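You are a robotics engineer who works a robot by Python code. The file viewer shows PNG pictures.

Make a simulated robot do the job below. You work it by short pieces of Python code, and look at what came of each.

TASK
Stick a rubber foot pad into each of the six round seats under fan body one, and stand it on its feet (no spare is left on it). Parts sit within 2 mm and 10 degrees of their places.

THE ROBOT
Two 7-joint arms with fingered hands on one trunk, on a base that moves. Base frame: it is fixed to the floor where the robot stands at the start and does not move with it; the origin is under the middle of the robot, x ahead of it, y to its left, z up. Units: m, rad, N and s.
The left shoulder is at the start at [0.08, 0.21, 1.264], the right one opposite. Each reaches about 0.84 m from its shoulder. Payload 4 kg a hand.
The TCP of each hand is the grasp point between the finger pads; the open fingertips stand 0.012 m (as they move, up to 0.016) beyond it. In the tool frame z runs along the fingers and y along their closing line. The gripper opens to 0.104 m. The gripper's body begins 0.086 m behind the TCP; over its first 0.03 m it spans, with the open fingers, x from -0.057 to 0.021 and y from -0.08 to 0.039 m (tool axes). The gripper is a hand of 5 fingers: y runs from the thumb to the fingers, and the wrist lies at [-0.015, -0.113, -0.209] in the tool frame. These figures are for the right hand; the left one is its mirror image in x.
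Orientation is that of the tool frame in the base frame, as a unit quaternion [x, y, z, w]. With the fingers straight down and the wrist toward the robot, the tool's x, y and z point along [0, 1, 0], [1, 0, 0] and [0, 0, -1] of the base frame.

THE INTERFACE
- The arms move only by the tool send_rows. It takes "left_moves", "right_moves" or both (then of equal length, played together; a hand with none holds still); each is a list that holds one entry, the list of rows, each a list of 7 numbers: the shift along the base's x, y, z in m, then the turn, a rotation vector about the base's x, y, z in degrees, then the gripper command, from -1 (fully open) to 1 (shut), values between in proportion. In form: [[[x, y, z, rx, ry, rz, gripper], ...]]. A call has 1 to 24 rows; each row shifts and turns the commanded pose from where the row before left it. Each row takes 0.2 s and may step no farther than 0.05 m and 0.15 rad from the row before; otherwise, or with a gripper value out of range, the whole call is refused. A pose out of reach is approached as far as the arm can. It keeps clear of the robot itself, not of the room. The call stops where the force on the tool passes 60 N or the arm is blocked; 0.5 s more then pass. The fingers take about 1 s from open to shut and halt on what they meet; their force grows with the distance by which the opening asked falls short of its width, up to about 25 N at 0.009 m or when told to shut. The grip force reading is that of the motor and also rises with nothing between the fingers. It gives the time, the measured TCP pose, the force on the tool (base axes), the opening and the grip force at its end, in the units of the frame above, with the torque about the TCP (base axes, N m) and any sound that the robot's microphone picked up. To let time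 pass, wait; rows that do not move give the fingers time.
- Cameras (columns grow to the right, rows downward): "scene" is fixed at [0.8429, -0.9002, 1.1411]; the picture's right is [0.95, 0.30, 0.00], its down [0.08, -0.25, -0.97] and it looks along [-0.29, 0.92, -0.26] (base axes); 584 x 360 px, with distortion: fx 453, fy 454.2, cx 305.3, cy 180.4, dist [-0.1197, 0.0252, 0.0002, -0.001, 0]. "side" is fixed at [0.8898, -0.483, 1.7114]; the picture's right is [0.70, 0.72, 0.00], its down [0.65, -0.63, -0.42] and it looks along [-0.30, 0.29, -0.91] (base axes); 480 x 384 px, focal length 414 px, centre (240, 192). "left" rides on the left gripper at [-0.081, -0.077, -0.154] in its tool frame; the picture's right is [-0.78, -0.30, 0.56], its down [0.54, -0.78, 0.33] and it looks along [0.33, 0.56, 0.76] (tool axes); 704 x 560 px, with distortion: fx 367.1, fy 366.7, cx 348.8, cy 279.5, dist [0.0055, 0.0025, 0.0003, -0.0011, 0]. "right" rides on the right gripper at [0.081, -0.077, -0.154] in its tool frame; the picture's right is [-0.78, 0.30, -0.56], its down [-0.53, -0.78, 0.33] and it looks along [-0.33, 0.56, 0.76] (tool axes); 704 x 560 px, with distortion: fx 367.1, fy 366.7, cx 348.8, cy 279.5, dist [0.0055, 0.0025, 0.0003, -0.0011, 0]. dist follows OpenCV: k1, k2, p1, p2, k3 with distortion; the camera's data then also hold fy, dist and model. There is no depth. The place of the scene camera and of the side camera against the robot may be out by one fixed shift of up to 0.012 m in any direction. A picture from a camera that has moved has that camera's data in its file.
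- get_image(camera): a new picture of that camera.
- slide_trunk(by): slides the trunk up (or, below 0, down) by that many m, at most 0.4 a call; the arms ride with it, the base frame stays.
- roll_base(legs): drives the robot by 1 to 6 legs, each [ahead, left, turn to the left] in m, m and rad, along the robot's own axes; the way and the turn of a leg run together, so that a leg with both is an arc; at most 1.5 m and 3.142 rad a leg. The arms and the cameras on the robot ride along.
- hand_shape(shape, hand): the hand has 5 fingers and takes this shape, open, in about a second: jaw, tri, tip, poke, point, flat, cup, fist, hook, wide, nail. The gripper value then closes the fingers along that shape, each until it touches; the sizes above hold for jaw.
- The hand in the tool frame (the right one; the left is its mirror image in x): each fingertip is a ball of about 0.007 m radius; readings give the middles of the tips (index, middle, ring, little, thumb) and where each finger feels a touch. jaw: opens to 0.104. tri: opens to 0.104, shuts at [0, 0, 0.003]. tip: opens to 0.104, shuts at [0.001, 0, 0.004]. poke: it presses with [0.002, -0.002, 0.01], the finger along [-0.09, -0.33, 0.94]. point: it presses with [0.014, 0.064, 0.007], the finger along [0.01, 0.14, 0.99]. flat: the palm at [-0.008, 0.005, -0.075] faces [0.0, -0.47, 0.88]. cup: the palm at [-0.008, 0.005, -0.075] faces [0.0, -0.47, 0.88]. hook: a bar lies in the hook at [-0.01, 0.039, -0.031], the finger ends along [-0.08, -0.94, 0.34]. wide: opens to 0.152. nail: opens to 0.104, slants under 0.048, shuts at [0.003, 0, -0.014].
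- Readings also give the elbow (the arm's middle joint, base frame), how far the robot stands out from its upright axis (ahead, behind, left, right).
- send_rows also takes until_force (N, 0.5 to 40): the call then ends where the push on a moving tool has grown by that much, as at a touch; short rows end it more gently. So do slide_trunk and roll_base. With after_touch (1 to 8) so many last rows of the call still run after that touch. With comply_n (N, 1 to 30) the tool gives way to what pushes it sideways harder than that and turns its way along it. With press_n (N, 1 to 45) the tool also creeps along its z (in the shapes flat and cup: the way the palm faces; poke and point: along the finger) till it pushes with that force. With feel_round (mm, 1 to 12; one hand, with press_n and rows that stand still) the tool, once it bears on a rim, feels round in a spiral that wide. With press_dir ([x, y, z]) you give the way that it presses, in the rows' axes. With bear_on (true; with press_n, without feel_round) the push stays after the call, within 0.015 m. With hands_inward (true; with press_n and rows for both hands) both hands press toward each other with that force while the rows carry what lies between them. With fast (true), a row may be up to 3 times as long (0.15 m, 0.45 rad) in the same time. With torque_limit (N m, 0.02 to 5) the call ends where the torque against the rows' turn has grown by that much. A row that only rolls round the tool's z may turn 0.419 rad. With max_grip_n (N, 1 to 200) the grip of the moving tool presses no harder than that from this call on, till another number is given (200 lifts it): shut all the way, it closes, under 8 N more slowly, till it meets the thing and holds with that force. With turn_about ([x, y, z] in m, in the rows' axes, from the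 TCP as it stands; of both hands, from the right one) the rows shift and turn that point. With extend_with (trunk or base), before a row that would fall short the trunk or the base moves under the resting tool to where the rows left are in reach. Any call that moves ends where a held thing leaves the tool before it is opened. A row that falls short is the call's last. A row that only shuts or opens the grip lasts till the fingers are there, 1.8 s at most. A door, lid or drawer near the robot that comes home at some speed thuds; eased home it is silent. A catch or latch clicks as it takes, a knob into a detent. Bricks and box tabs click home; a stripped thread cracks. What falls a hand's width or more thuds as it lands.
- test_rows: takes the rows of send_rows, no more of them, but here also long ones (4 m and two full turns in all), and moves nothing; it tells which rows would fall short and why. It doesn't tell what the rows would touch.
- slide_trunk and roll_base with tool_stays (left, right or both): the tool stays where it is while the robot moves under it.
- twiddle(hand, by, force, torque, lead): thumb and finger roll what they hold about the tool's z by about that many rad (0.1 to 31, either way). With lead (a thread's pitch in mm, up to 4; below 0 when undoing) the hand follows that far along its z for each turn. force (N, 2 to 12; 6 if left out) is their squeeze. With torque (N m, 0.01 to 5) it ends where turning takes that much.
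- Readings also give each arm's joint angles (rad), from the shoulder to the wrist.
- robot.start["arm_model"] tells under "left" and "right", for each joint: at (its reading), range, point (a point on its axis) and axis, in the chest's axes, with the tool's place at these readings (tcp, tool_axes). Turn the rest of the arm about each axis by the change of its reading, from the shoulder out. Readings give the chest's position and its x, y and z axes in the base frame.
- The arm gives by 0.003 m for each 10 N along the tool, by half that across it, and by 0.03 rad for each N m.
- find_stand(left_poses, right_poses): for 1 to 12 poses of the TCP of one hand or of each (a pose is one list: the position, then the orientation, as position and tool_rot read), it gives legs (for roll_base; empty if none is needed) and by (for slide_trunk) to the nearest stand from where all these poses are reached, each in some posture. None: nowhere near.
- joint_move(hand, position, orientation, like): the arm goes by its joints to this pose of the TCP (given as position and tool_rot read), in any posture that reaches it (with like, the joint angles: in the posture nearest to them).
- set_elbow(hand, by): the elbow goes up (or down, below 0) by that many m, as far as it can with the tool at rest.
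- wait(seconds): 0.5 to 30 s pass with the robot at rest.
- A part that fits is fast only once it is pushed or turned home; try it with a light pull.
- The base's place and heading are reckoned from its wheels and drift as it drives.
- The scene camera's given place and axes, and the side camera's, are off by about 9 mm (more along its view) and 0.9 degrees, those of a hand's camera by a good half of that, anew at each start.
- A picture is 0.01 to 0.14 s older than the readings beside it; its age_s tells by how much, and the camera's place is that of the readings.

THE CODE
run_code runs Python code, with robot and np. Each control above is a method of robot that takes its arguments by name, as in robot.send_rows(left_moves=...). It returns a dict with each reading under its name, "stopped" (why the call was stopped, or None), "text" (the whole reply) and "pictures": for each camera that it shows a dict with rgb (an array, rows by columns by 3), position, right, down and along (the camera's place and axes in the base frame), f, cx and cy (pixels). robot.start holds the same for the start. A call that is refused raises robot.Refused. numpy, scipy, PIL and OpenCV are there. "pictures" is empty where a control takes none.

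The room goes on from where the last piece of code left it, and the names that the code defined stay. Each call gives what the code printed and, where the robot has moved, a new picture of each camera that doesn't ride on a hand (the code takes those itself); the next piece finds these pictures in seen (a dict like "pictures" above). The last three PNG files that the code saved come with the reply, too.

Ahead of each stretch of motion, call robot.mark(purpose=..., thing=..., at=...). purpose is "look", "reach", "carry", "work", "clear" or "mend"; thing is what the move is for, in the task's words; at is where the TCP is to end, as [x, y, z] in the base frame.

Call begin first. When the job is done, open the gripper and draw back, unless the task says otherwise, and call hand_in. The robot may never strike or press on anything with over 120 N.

Request:
begin()

```text
The code runs in /workdir/runs/start0.
clock: 0.0
left_position: [0.4747, 0.0645, 1.0335]
left_tool_rot: [0.707, 0.708, -0.001, 0.0]
left_wrist_force: [-0.4, 0.3, -0.5]
left_ft_torque: [0.03, 0.0, 0.05]
left_opening: 0.1038
left_grip_force: 0.0
left_shape: jaw
left_fingertips: [[-0.0064, 0.0576, 0.0034], [0.0106, 0.0584, 0.0041], [0.028, 0.0604, -0.0004], [0.0427, 0.0568, -0.0184], [-0.0003, -0.0592, 0.0027]]
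left_joint angles: [-0.353, 0.545, -0.099, 1.927, -0.225, -1.868, 0.321]
left_elbow: [0.2098, 0.1639, 0.9958]
right_position: [0.3371, -0.2625, 1.0205]
right_tool_rot: [0.708, 0.707, 0.0, 0.0]
right_wrist_force: [-0.2, -0.2, -0.3]
right_ft_torque: [0.01, -0.01, 0.03]
right_opening: 0.1038
right_grip_force: 0.1
right_shape: jaw
right_fingertips: [[0.0054, 0.0577, 0.0029], [-0.0109, 0.0588, 0.0046], [-0.028, 0.0594, 0.0006], [-0.0432, 0.0571, -0.0193], [-0.0002, -0.059, 0.0026]]
right_joint angles: [0.115, 0.134, 0.349, 2.468, 0.257, -1.993, -0.297]
right_elbow: [0.1024, -0.2069, 0.965]
trunk travel left (down, up): [-0.639, 0.201]
robot x, y, heading: [-0.0021, 0.0005, -0.002]
stands out: [0.552, 0.27, 0.292, 0.327]
chest position: [0.0024, -0.0001, 1.2636]
chest axes: [[1.0, 0.0, -0.0019], [0.0, 1.0, 0.0005], [0.0019, -0.0005, 1.0]]
at 0 s; pictures: scene, side
```

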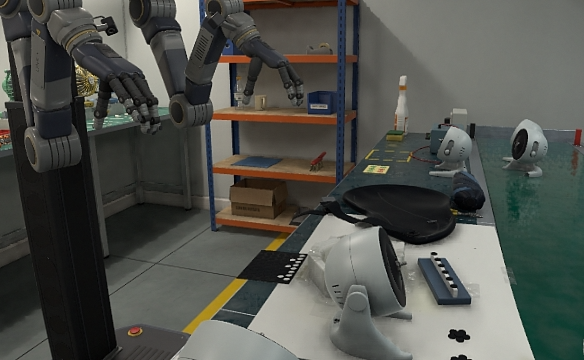

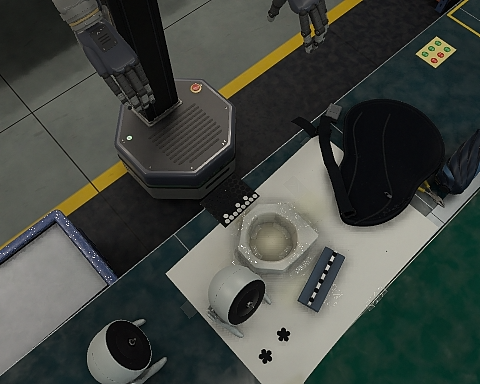

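```python
import cv2, json
from PIL import Image
print(robot.start.keys())
def save(p,name,scale=2,crop=None):
    im=p['rgb']
    if crop is not None:
        x0,y0,x1,y1=crop; im=im[y0:y1,x0:x1]
    im=cv2.resize(im,None,fx=scale,fy=scale,interpolation=cv2.INTER_CUBIC)
    Image.fromarray(im).save(name)
P={}
for c in ['scene','side','left','right']:
    r=robot.get_image(camera=c)
    P[c]=r['pictures'][c]
    print(c,{k:v for k,v in P[c].items() if k!='rgb'})
save(P['side'],'side.png',5,(160,150,400,384))
save(P['scene'],'scene.png',4,(200,160,540,360))
Image.fromarray(np.hstack([P['left']['rgb'],P['right']['rgb']])).save('hands.png')
print(robot.start['arm_model'])
```

```text
dict_keys(['stopped', 'text', 'clock', 'left_position', 'left_tool_rot', 'left_wrist_force', 'left_ft_torque', 'left_opening', 'left_grip_force', 'left_shape', 'left_fingertips', 'left_joint angles', 'left_elbow', 'right_position', 'right_tool_rot', 'right_wrist_force', 'right_ft_torque', 'right_opening', 'right_grip_force', 'right_shape', 'right_fingertips', 'right_joint angles', 'right_elbow', 'trunk travel left (down, up)', 'robot x, y, heading', 'stands out', 'chest position', 'chest axes', 'pictures', 'arm_model'])
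scene {'position': array([ 0.8429, -0.9002,  1.1411]), 'right': array([0.9538, 0.3006, 0.    ]), 'down': array([ 0.0777, -0.2466, -0.966 ]), 'along': array([-0.2904,  0.9213, -0.2586]), 'f': 453.0, 'cx': 305.3, 'cy': 180.4, 'fy': 454.2, 'dist': array([-0.1197,  0.0252,  0.0002, -0.001 ,  0.    ]), 'model': 'radial', 'age_s': 0.117}
side {'position': array([ 0.8898, -0.483 ,  1.7114]), 'right': array([0.6986, 0.7155, 0.    ]), 'down': array([ 0.6486, -0.6332, -0.4223]), 'along': array([-0.3022,  0.295 , -0.9064]), 'f': 413.7, 'cx': 240.0, 'cy': 192.0, 'age_s': 0.112}
left {'position': array([ 0.4   , -0.0156,  1.1884]), 'right': array([-0.2969, -0.7755, -0.5571]), 'down': array([-0.7771,  0.5353, -0.3311]), 'along': array([ 0.555 ,  0.3346, -0.7616]), 'f': 367.1, 'cx': 348.8, 'cy': 279.5, 'fy': 366.7, 'dist': array([ 0.0055,  0.0025,  0.0003, -0.0011,  0.    ]), 'model': 'radial', 'age_s': 0.129}
right {'position': array([ 0.2608, -0.1826,  1.1764]), 'right': array([ 0.2967, -0.7767,  0.5556]), 'down': array([-0.7774, -0.5344, -0.3319]), 'along': array([ 0.5547, -0.3335, -0.7623]), 'f': 367.1, 'cx': 348.8, 'cy': 279.5, 'fy': 366.7, 'dist': array([ 0.0055,  0.0025,  0.0003, -0.0011,  0.    ]), 'model': 'radial', 'age_s': 0.123}
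{'left': {'at': [-0.35256, 0.54367, -0.10018, 1.92615, -0.22567, -1.86785, 0.32079], 'range': [[-1.8675, 1.8675], [-1.15192, 2.16421], [-2.56563, 2.56563], [0.03491, 2.56563], [-2.86234, 2.86234], [-2.00713, 2.00713], [-3.00197, 3.00197]], 'point': [[0.0775, 0.2106, 0.0701], [0.0776, 0.2106, 0.0001], [0.1215, 0.1945, -0.0768], [0.2085, 0.1647, -0.2666], [0.2465, 0.1418, -0.1792], [0.358, 0.0804, -0.0197], [0.4002, 0.0804, -0.0755]], 'axis': [[-0.0019, 0.0005, 1.0], [-0.3452, -0.9385, -0.0002], [-0.4871, 0.179, 0.8548], [-0.4237, -0.9043, -0.0521], [-0.5464, 0.3011, -0.7815], [-0.2513, -0.9491, -0.1899], [-0.6039, 0.0004, 0.797]], 'slides': [False, False, False, False, False, False, False], 'tcp': [0.472, 0.0653, -0.2287], 'tool_axes': [[0.0, 1.0, -0.0005], [1.0, 0.0, 0.0026], [0.0026, -0.0005, -1.0]]}, 'right': {'at': [0.11484, 0.13369, 0.34994, 2.46877, 0.25604, -1.99352, -0.29636], 'range': [[-1.8675, 1.8675], [-1.15192, 2.16421], [-2.56563, 2.56563], [0.03491, 2.56563], [-2.86234, 2.86234], [-2.00713, 2.00713], [-3.00197, 3.00197]], 'point': [[0.0775, -0.2094, 0.0703], [0.0776, -0.2094, 0.0003], [0.0897, -0.2108, -0.0888], [0.1002, -0.2052, -0.2994], [0.1276, -0.2236, -0.2071], [0.2187, -0.2779, -0.0329], [0.261, -0.278, -0.0887]], 'axis': [[0.0019, -0.0005, -1.0], [-0.1145, -0.9934, 0.0003], [0.1342, -0.0157, -0.9908], [-0.445, -0.8943, -0.0461], [0.4469, -0.2664, 0.854], [-0.234, -0.9562, -0.1758], [0.6042, -0.0014, -0.7969]], 'slides': [False, False, False, False, False, False, False], 'tcp': [0.3328, -0.2632, -0.2418], 'tool_axes': [[0.0014, 1.0, -0.0006], [1.0, -0.0014, 0.0029], [0.0029, -0.0006, -1.0]]}}
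at 0 s; pictures: side.png, scene.png, hands.png
```

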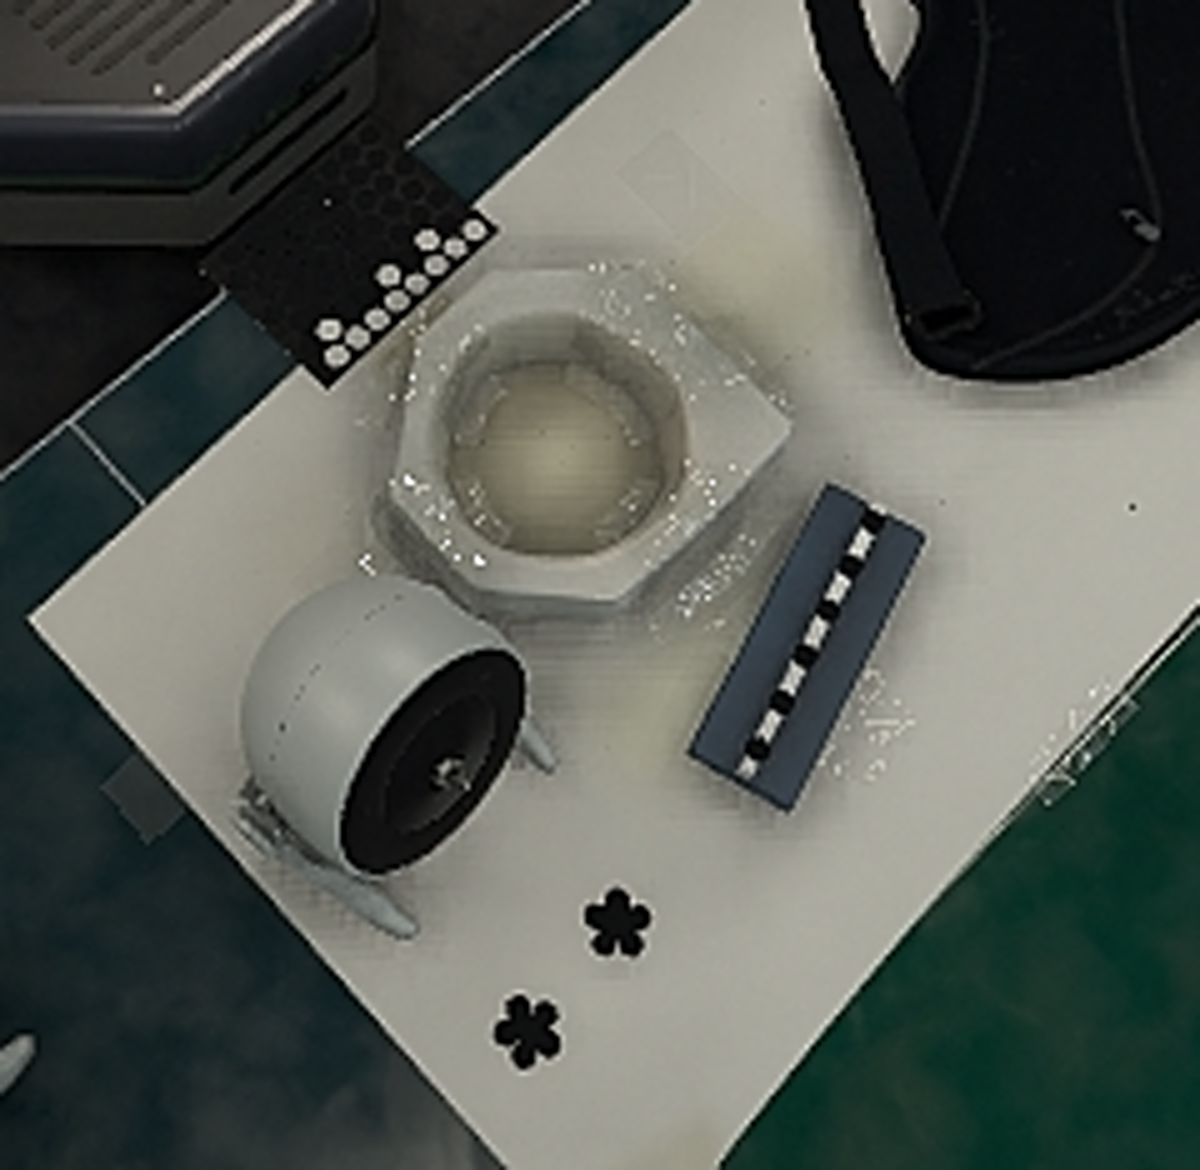

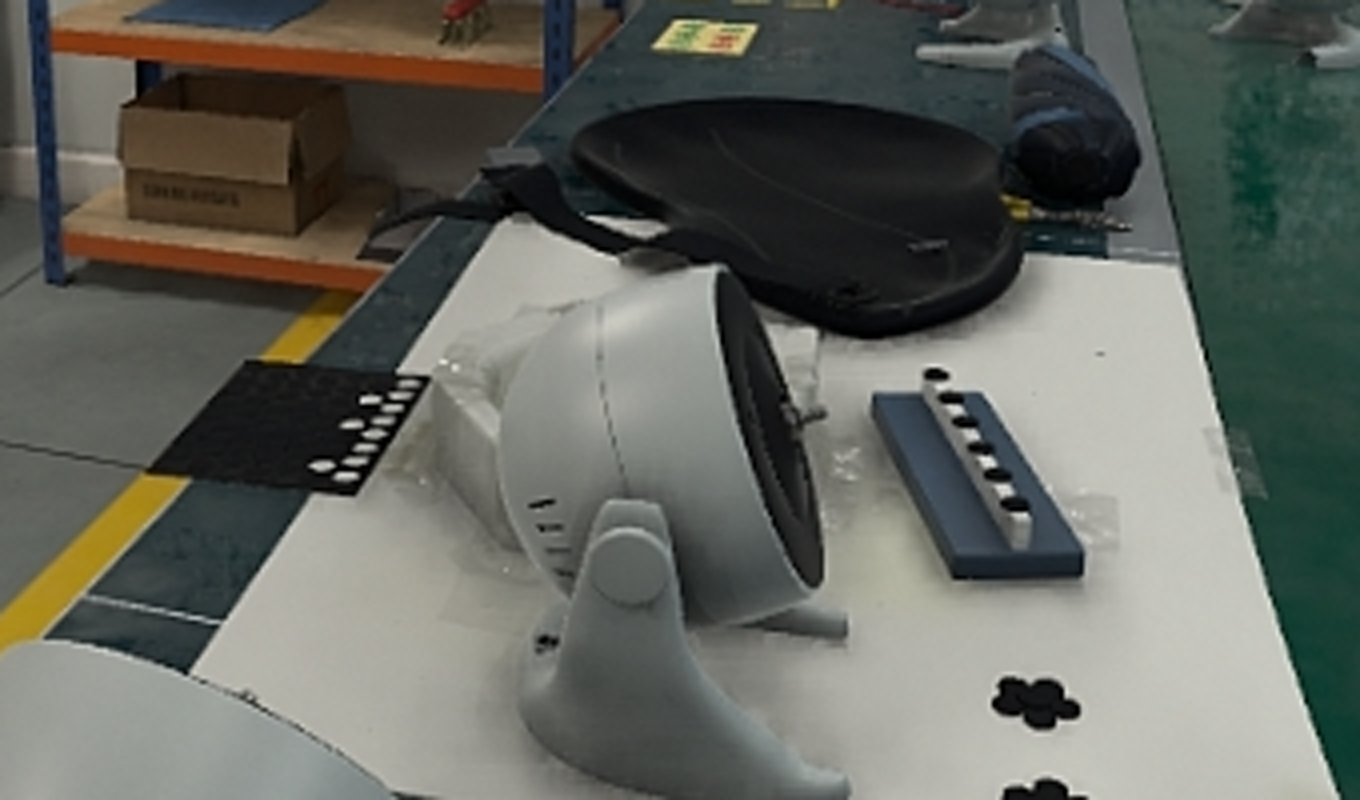

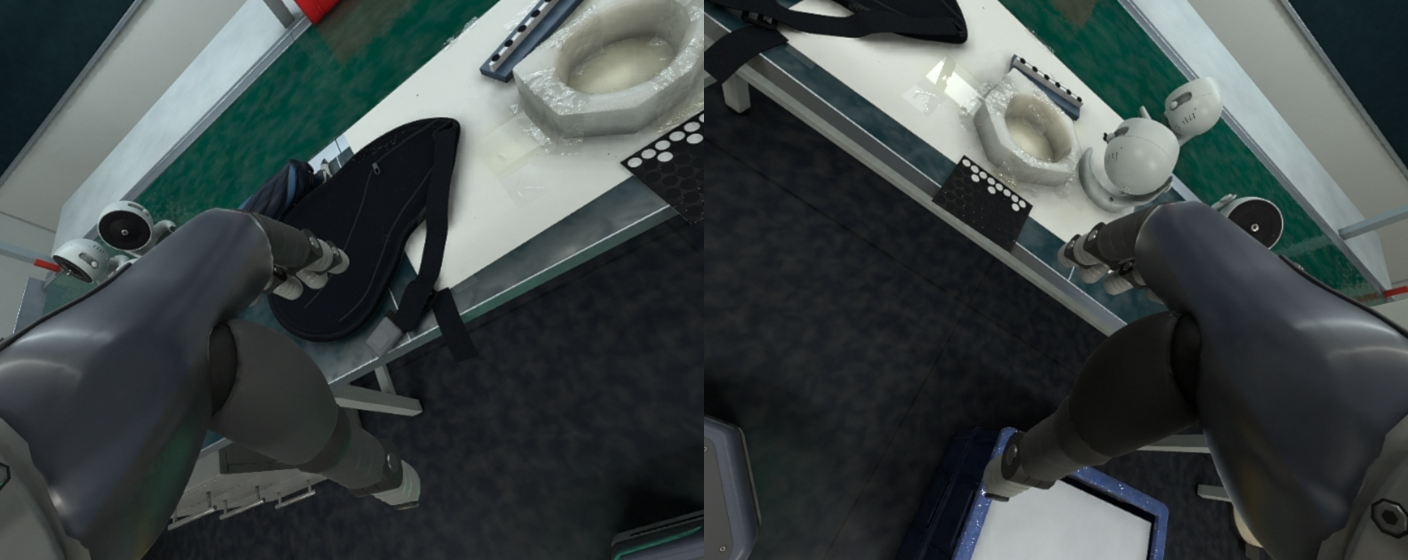

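```python
save(P['right'],'r.png',5,(220,30,540,260))
save(P['left'],'l.png',5,(440,0,704,230))
save(P['scene'],'scene.png',7,(290,210,490,360))
def ray(p,u,v):
    K=np.array([[p['f'],0,p['cx']],[0,p.get('fy',p['f']),p['cy']],[0,0,1.]])
    d=np.array(p.get('dist',np.zeros(5)),float)
    xy=cv2.undistortPoints(np.array([[[u,v]]],float),K,d)[0,0]
    r=xy[0]*np.array(p['right'])+xy[1]*np.array(p['down'])+np.array(p['along'])
    return np.array(p['position']),r/np.linalg.norm(r)
def proj(p,X):
    X=np.atleast_2d(np.array(X,float))
    K=np.array([[p['f'],0,p['cx']],[0,p.get('fy',p['f']),p['cy']],[0,0,1.]])
    d=np.array(p.get('dist',np.zeros(5)),float)
    Rm=np.array([p['right'],p['down'],p['along']])
    Xc=(X-np.array(p['position']))@Rm.T
    uv,_=cv2.projectPoints(Xc,np.zeros(3),np.zeros(3),K,d)
    return uv[:,0,:]
def tri(obs):
    A=np.zeros((3,3));b=np.zeros(3);rs=[]
    for p,u,v in obs:
        o,r=ray(p,u,v);M=np.eye(3)-np.outer(r,r);A+=M;b+=M@o;rs.append((o,M))
    X=np.linalg.solve(A,b)
    return X,[round(float(np.linalg.norm(M@(X-o))),4) for o,M in rs]
def onz(p,u,v,z):
    o,r=ray(p,u,v);return o+r*(z-o[2])/r[2]
np.set_printoptions(precision=4,suppress=True)
S=lambda x,y:(P['side'],160+(x+.5)/5-.5,150+(y+.5)/5-.5)
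C=lambda x,y:(P['scene'],200+(x+.5)/4-.5,160+(y+.5)/4-.5)
print('flower',tri([S(617,922),C(1036,702)]))
print('pad far',tri([S(874,520),C(936,374)]))
print('pad near',tri([S(757,747),C(1015,504)]))
print('sheet',tri([S(329,389),C(356,495)]),tri([S(497,229),C(431,377)]))
print('shaft',tri([S(462,783),C(825,413)]))
print('toe R',tri([S(413,930),C(846,790)]),'toe L',tri([S(551,767),C(846,627)]))
```

```text
flower (array([ 0.8836, -0.35  ,  0.7914]), [0.0001, 0.0001])
pad far (array([ 0.8435, -0.1472,  0.8177]), [0.0037, 0.0037])
pad near (array([ 0.8753, -0.2592,  0.817 ]), [0.0017, 0.0017])
sheet (array([ 0.6204, -0.2726,  0.7887]), [0.0037, 0.0037]) (array([ 0.6173, -0.1571,  0.7909]), [0.0045, 0.0045])
shaft (array([ 0.8079, -0.3707,  0.8965]), [0.0001, 0.0001])
toe R (array([ 0.826 , -0.414 ,  0.7912]), [0.0003, 0.0003]) toe L (array([ 0.8188, -0.324 ,  0.7939]), [0.0009, 0.0009])
at 0 s; pictures: r.png, l.png, scene.png
```

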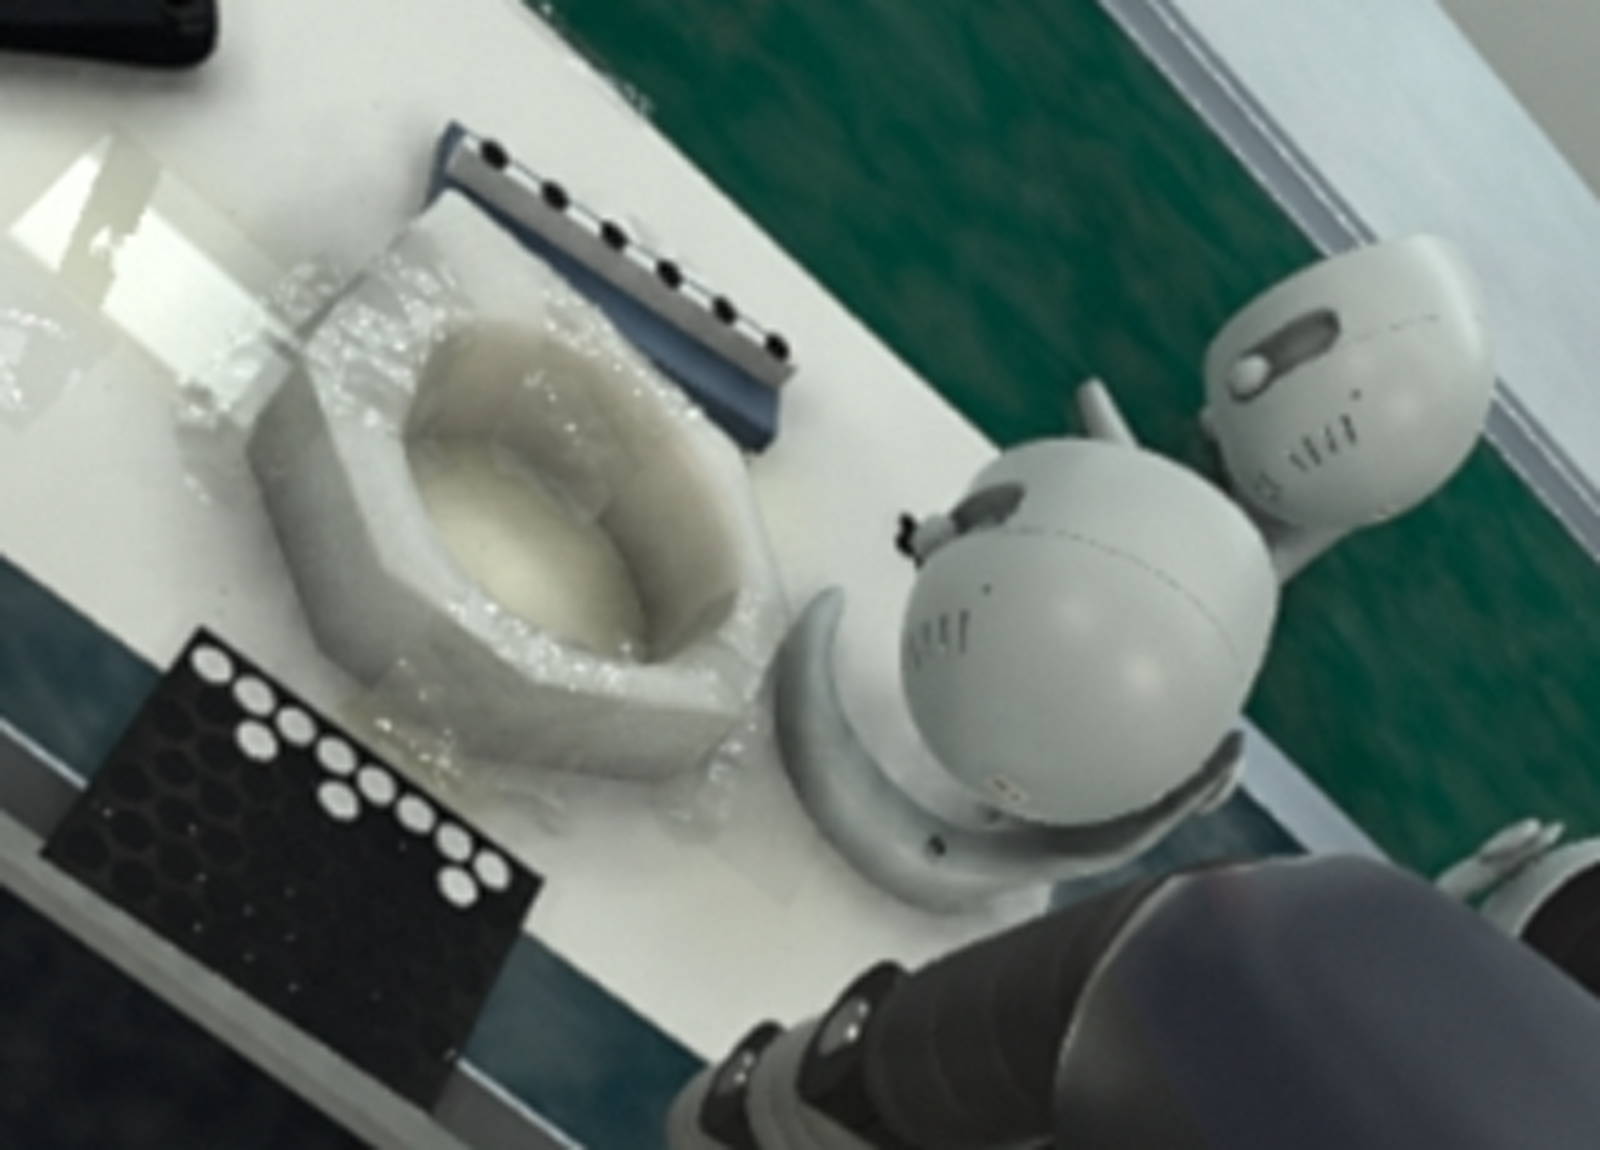

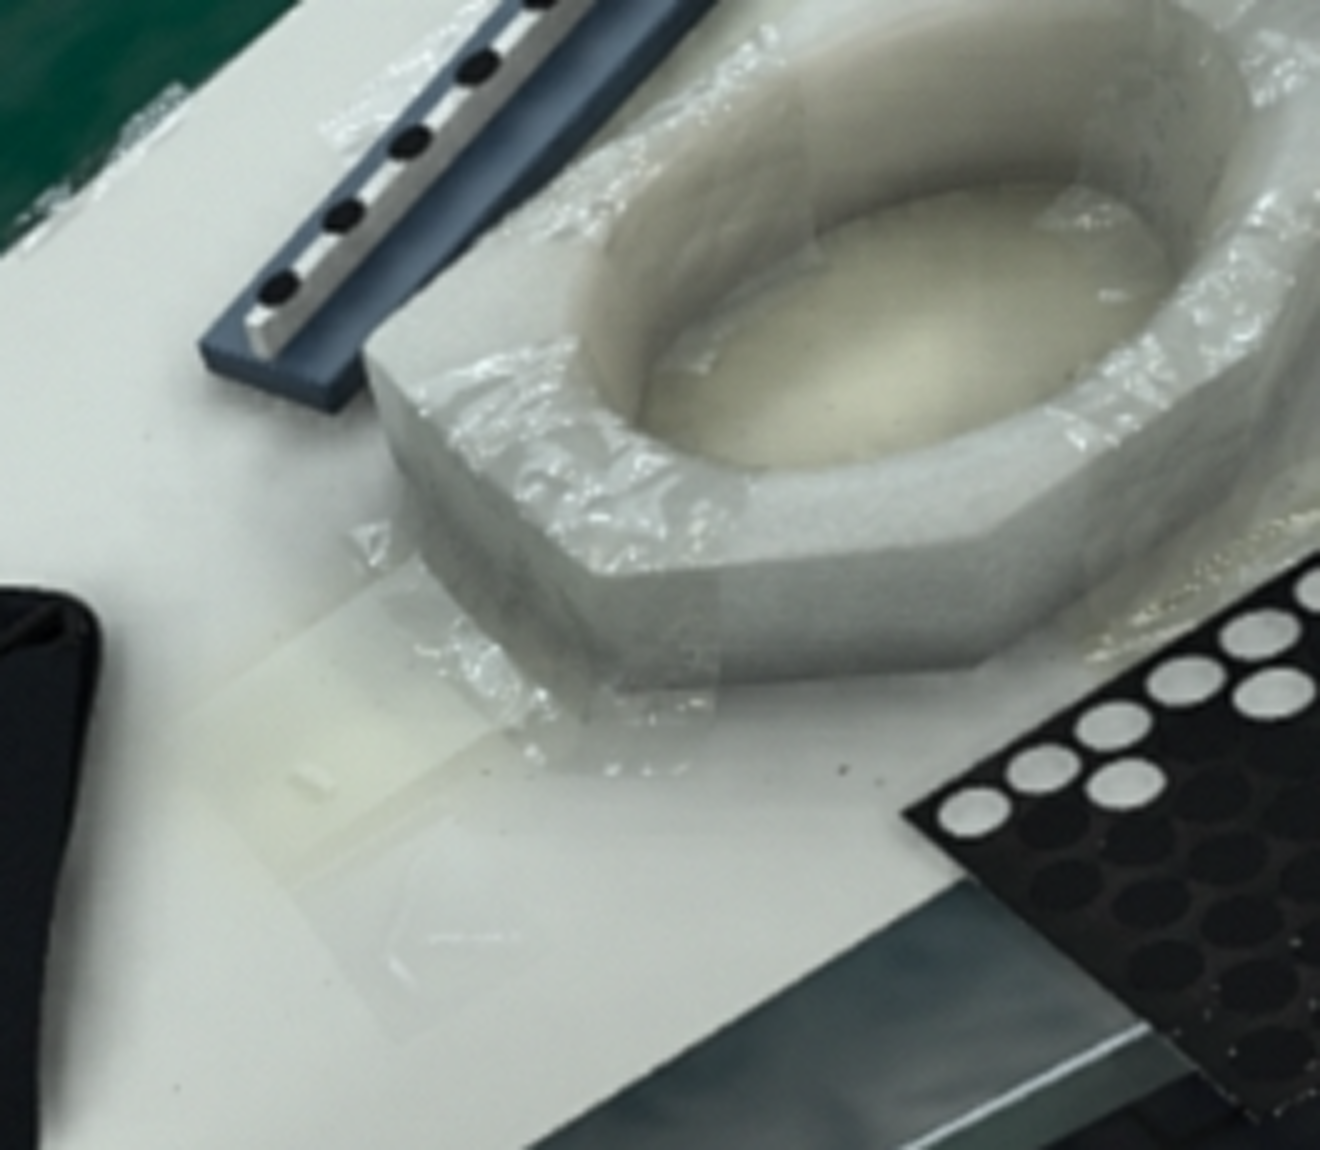

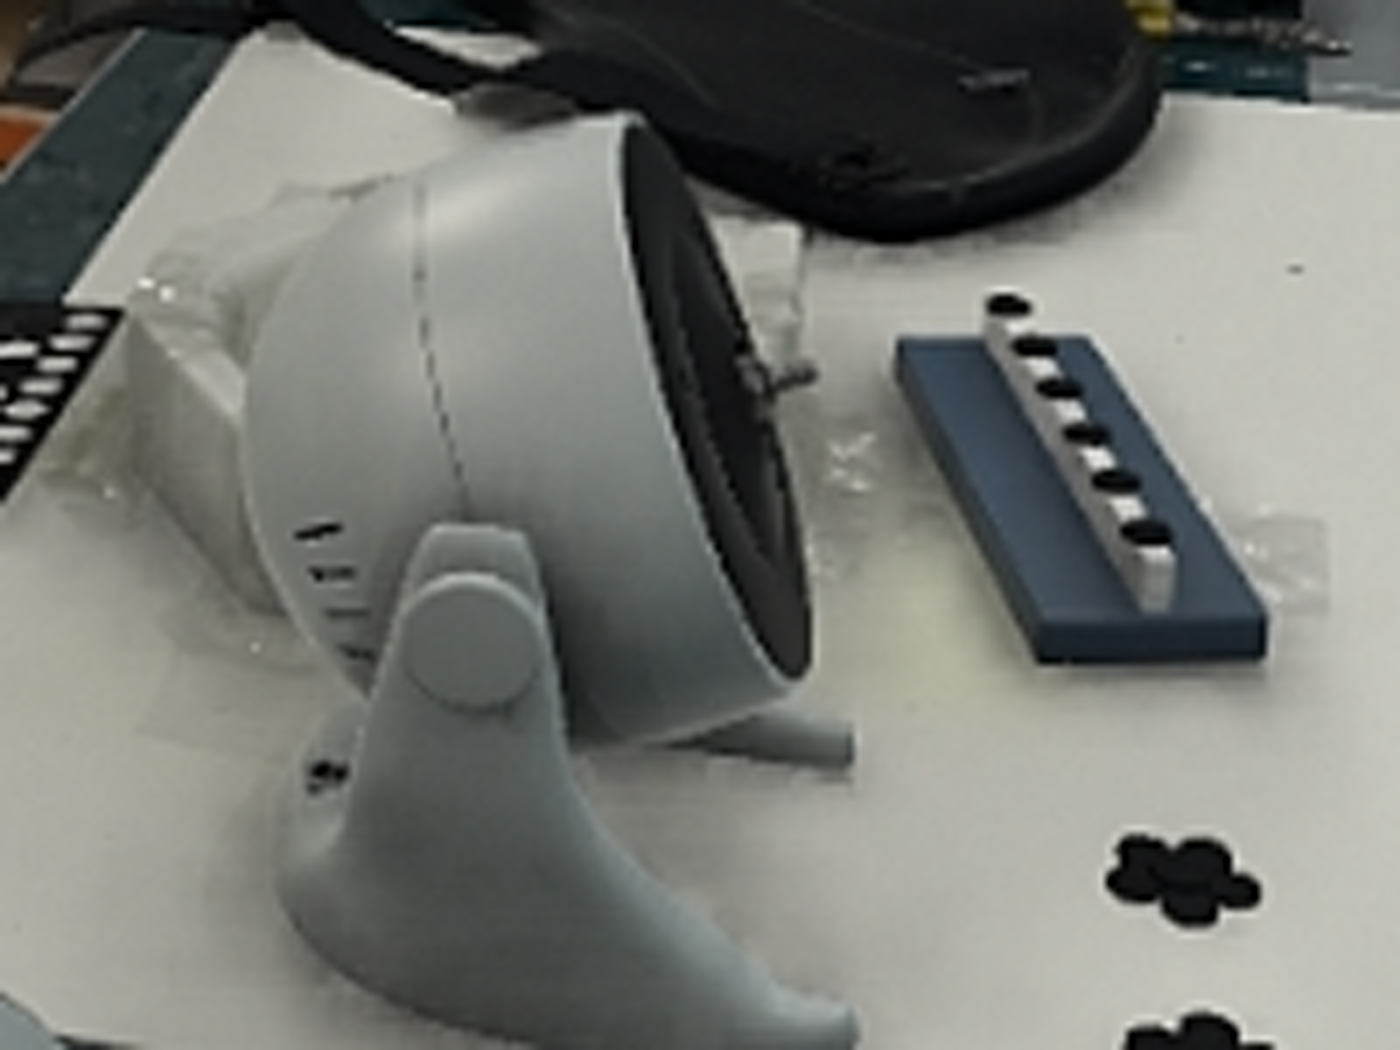

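```python
import time
def grab(c,n=6):
    acc=None
    for i in range(n):
        p=robot.get_image(camera=c)['pictures'][c]
        acc=p['rgb'].astype(np.float32) if acc is None else acc+p['rgb']
    p=dict(p);p['rgb']=np.clip(acc/n+.5,0,255).astype(np.uint8);return p
t=time.time()
for c in P: P[c]=grab(c,6)
print(time.time()-t)
P0=dict(P)
def view(p,name,crop,scale,pts=None,gamma=1.0,grid=True,lines=None):
    x0,y0,x1,y1=crop
    im=p['rgb'][y0:y1,x0:x1]
    if gamma!=1: im=(255*(im/255.)**gamma).astype(np.uint8)
    im=cv2.resize(im,None,fx=scale,fy=scale,interpolation=cv2.INTER_CUBIC)
    f=lambda u,v:(int(round((u-x0+.5)*scale-.5)),int(round((v-y0+.5)*scale-.5)))
    if grid:
        st=10 if scale>=5 else 20 if scale>=2.5 else 50
        for u in range((x0//st+1)*st,x1,st):
            a=f(u,y0);cv2.line(im,(a[0],0),(a[0],8),(255,255,0),1);cv2.putText(im,str(u),(a[0]-12,20),0,.4,(255,255,0),1)
        for v in range((y0//st+1)*st,y1,st):
            a=f(x0,v);cv2.line(im,(0,a[1]),(8,a[1]),(255,255,0),1);cv2.putText(im,str(v),(10,a[1]+4),0,.4,(255,255,0),1)
    if pts is not None:
        for u,v in proj(p,pts):
            if abs(u)<5000 and abs(v)<5000: cv2.circle(im,f(u,v),2,(255,0,0),-1)
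    if lines is not None:
        for L in lines:
            uv=proj(p,L)
            for a,b in zip(uv[:-1],uv[1:]):
                if np.abs([a,b]).max()<5000: cv2.line(im,f(*a),f(*b),(255,0,0),1,cv2.LINE_AA)
    if name: Image.fromarray(im).save(name)
    return im
view(P['side'],'a.png',(70,250,290,384),7,gamma=.8)
view(P['scene'],'b.png',(410,105,570,195),9,gamma=.8)
view(P['right'],'c.png',(360,60,600,260),6,gamma=.9)
```

```text
20.579509496688843
at 0 s; pictures: a.png, b.png, c.png
```

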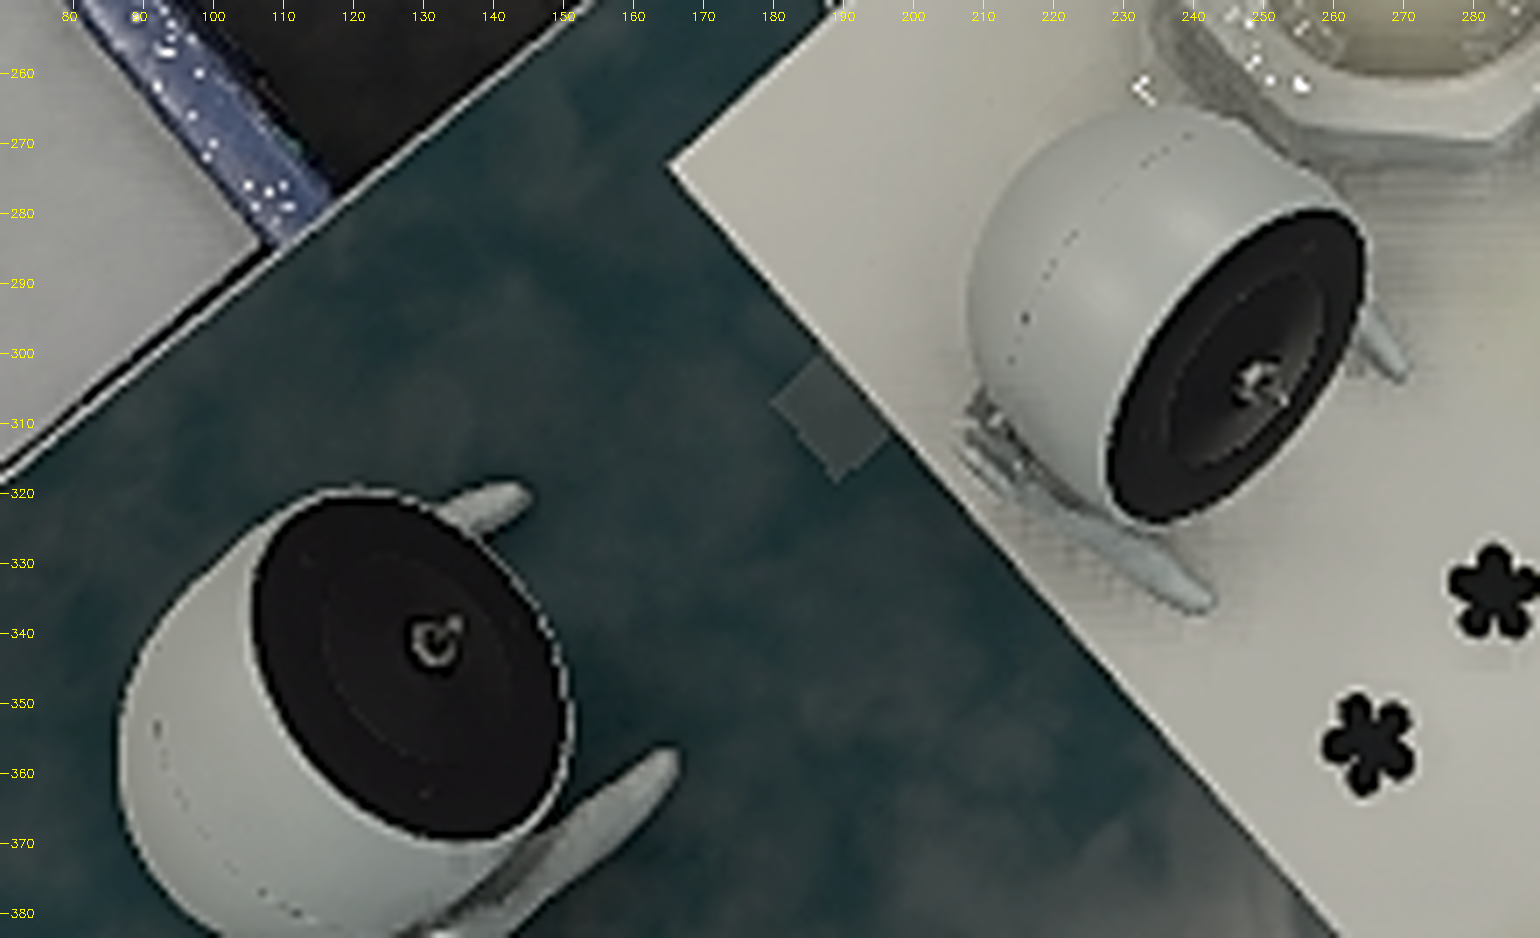

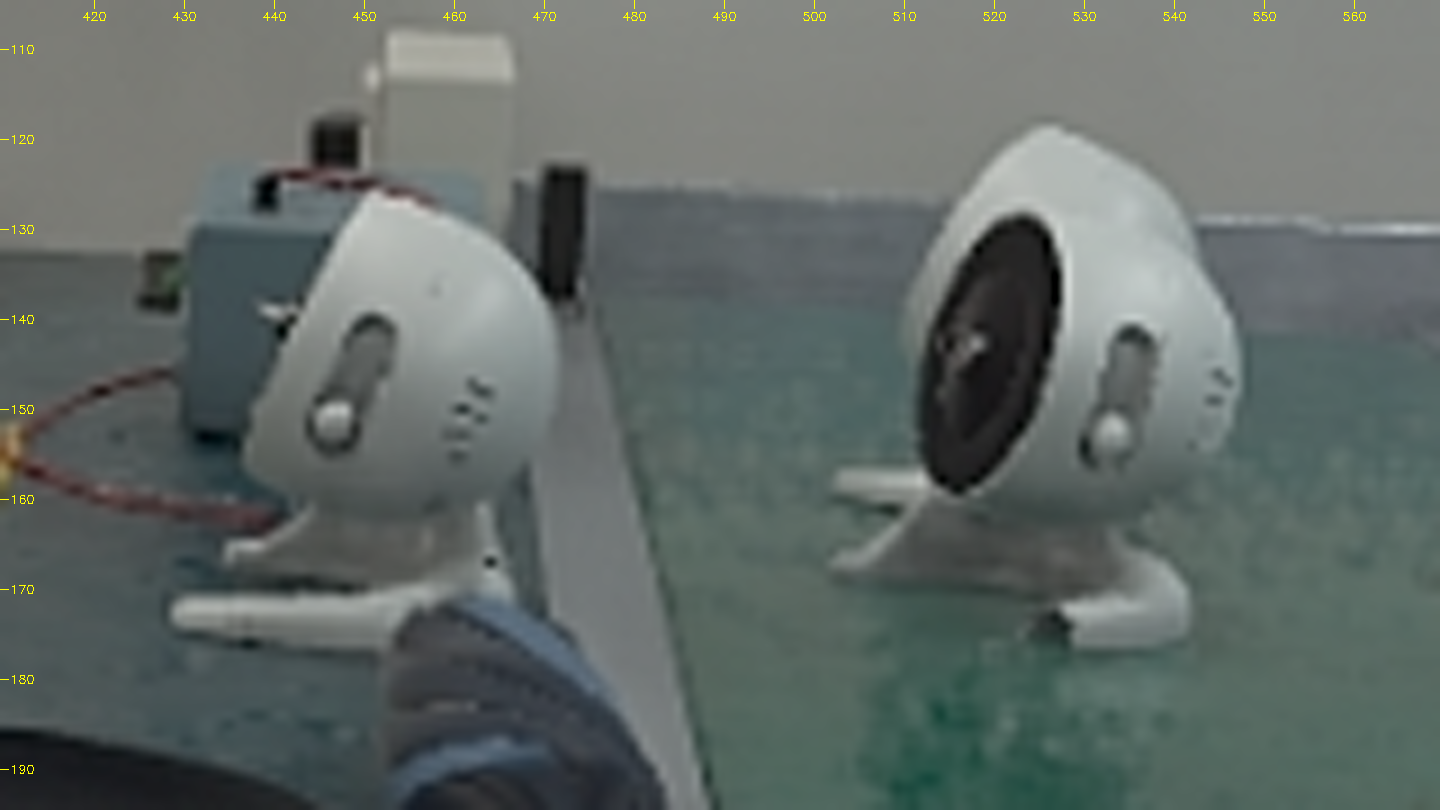

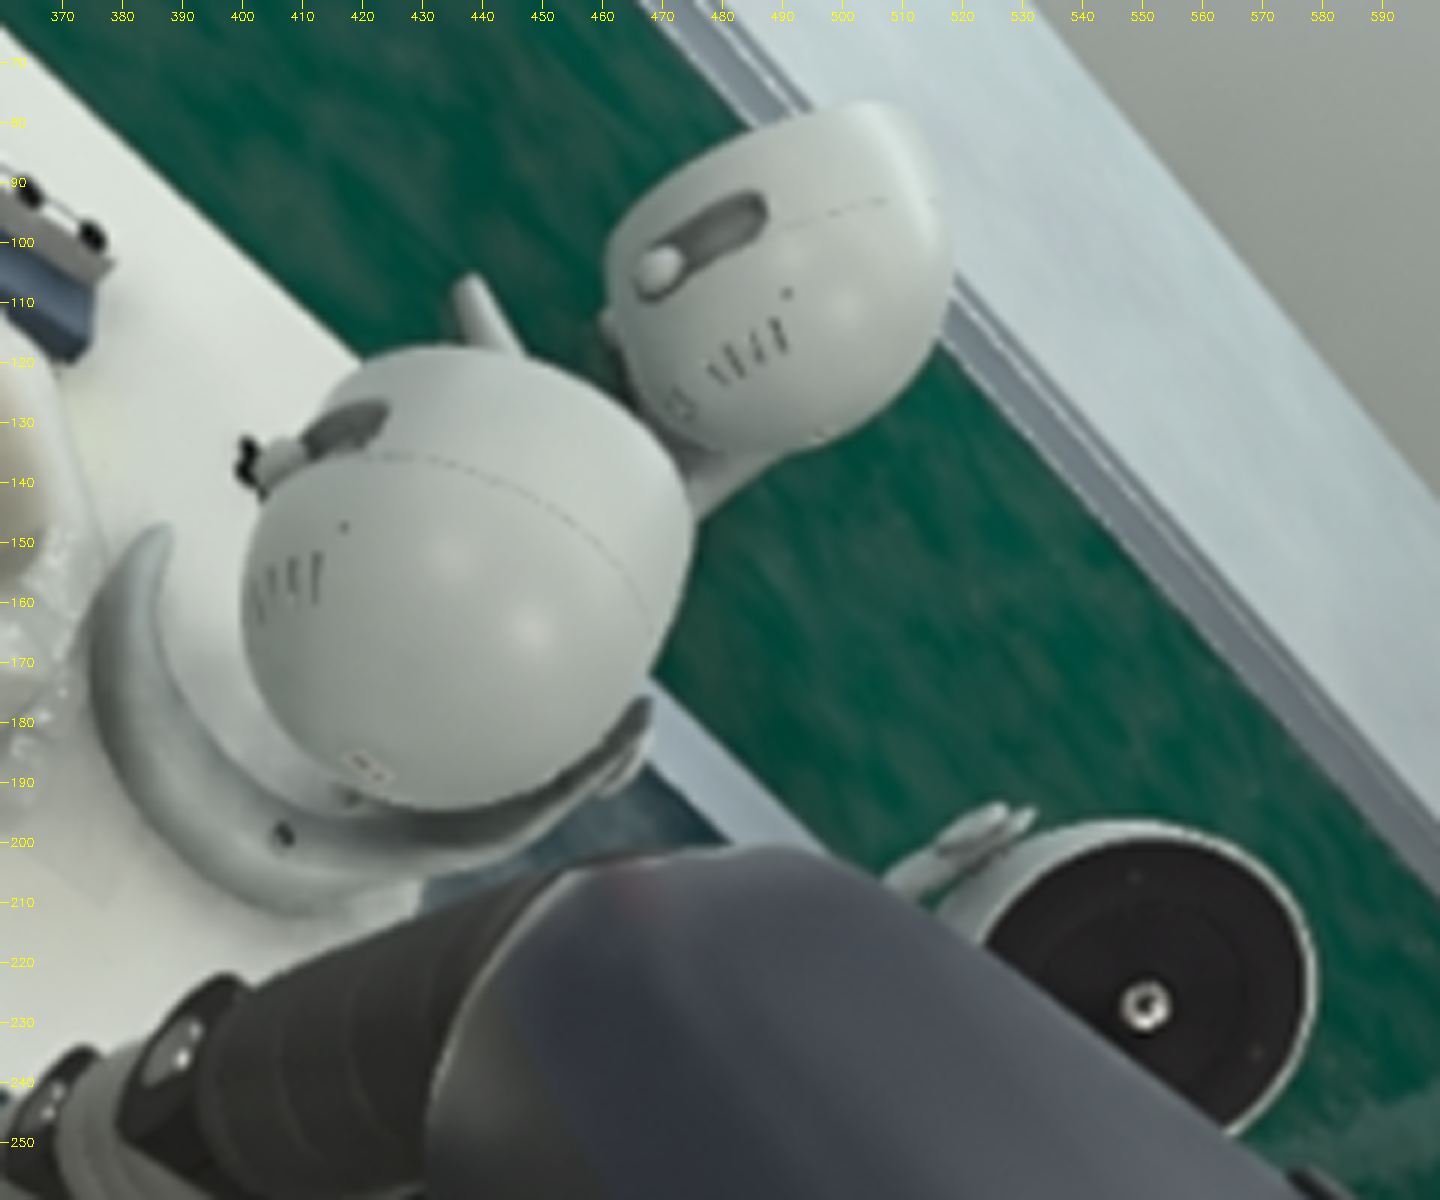

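```python
def blob(p,u,v,r=3,dark=True,it=4):
    g=p['rgb'].astype(float).mean(2)
    for i in range(it):
        x0,y0=int(round(u)),int(round(v));R=int(np.ceil(r))+1
        ys,xs=np.mgrid[y0-R:y0+R+1,x0-R:x0+R+1]
        ok=(xs>=0)&(ys>=0)&(xs<g.shape[1])&(ys<g.shape[0])
        w=g[np.clip(ys,0,g.shape[0]-1),np.clip(xs,0,g.shape[1]-1)]
        m=np.clip(r+.5-np.hypot(xs-u,ys-v),0,1)*ok
        lo,hi=w[m>0].min(),w[m>0].max()
        w=(w-lo)/(hi-lo)
        if dark:w=1-w
        w=np.clip((w-.45)/.55,0,1)*m
        u,v=(w*xs).sum()/w.sum(),(w*ys).sum()/w.sum()
    return u,v
view(P['side'],'a.png',(190,165,360,320),8)
view(P['scene'],'b.png',(230,235,490,360),6)
view(P['right'],'c.png',(220,45,400,260),7)
```

```text
at 0 s; pictures: a.png, b.png, c.png
```

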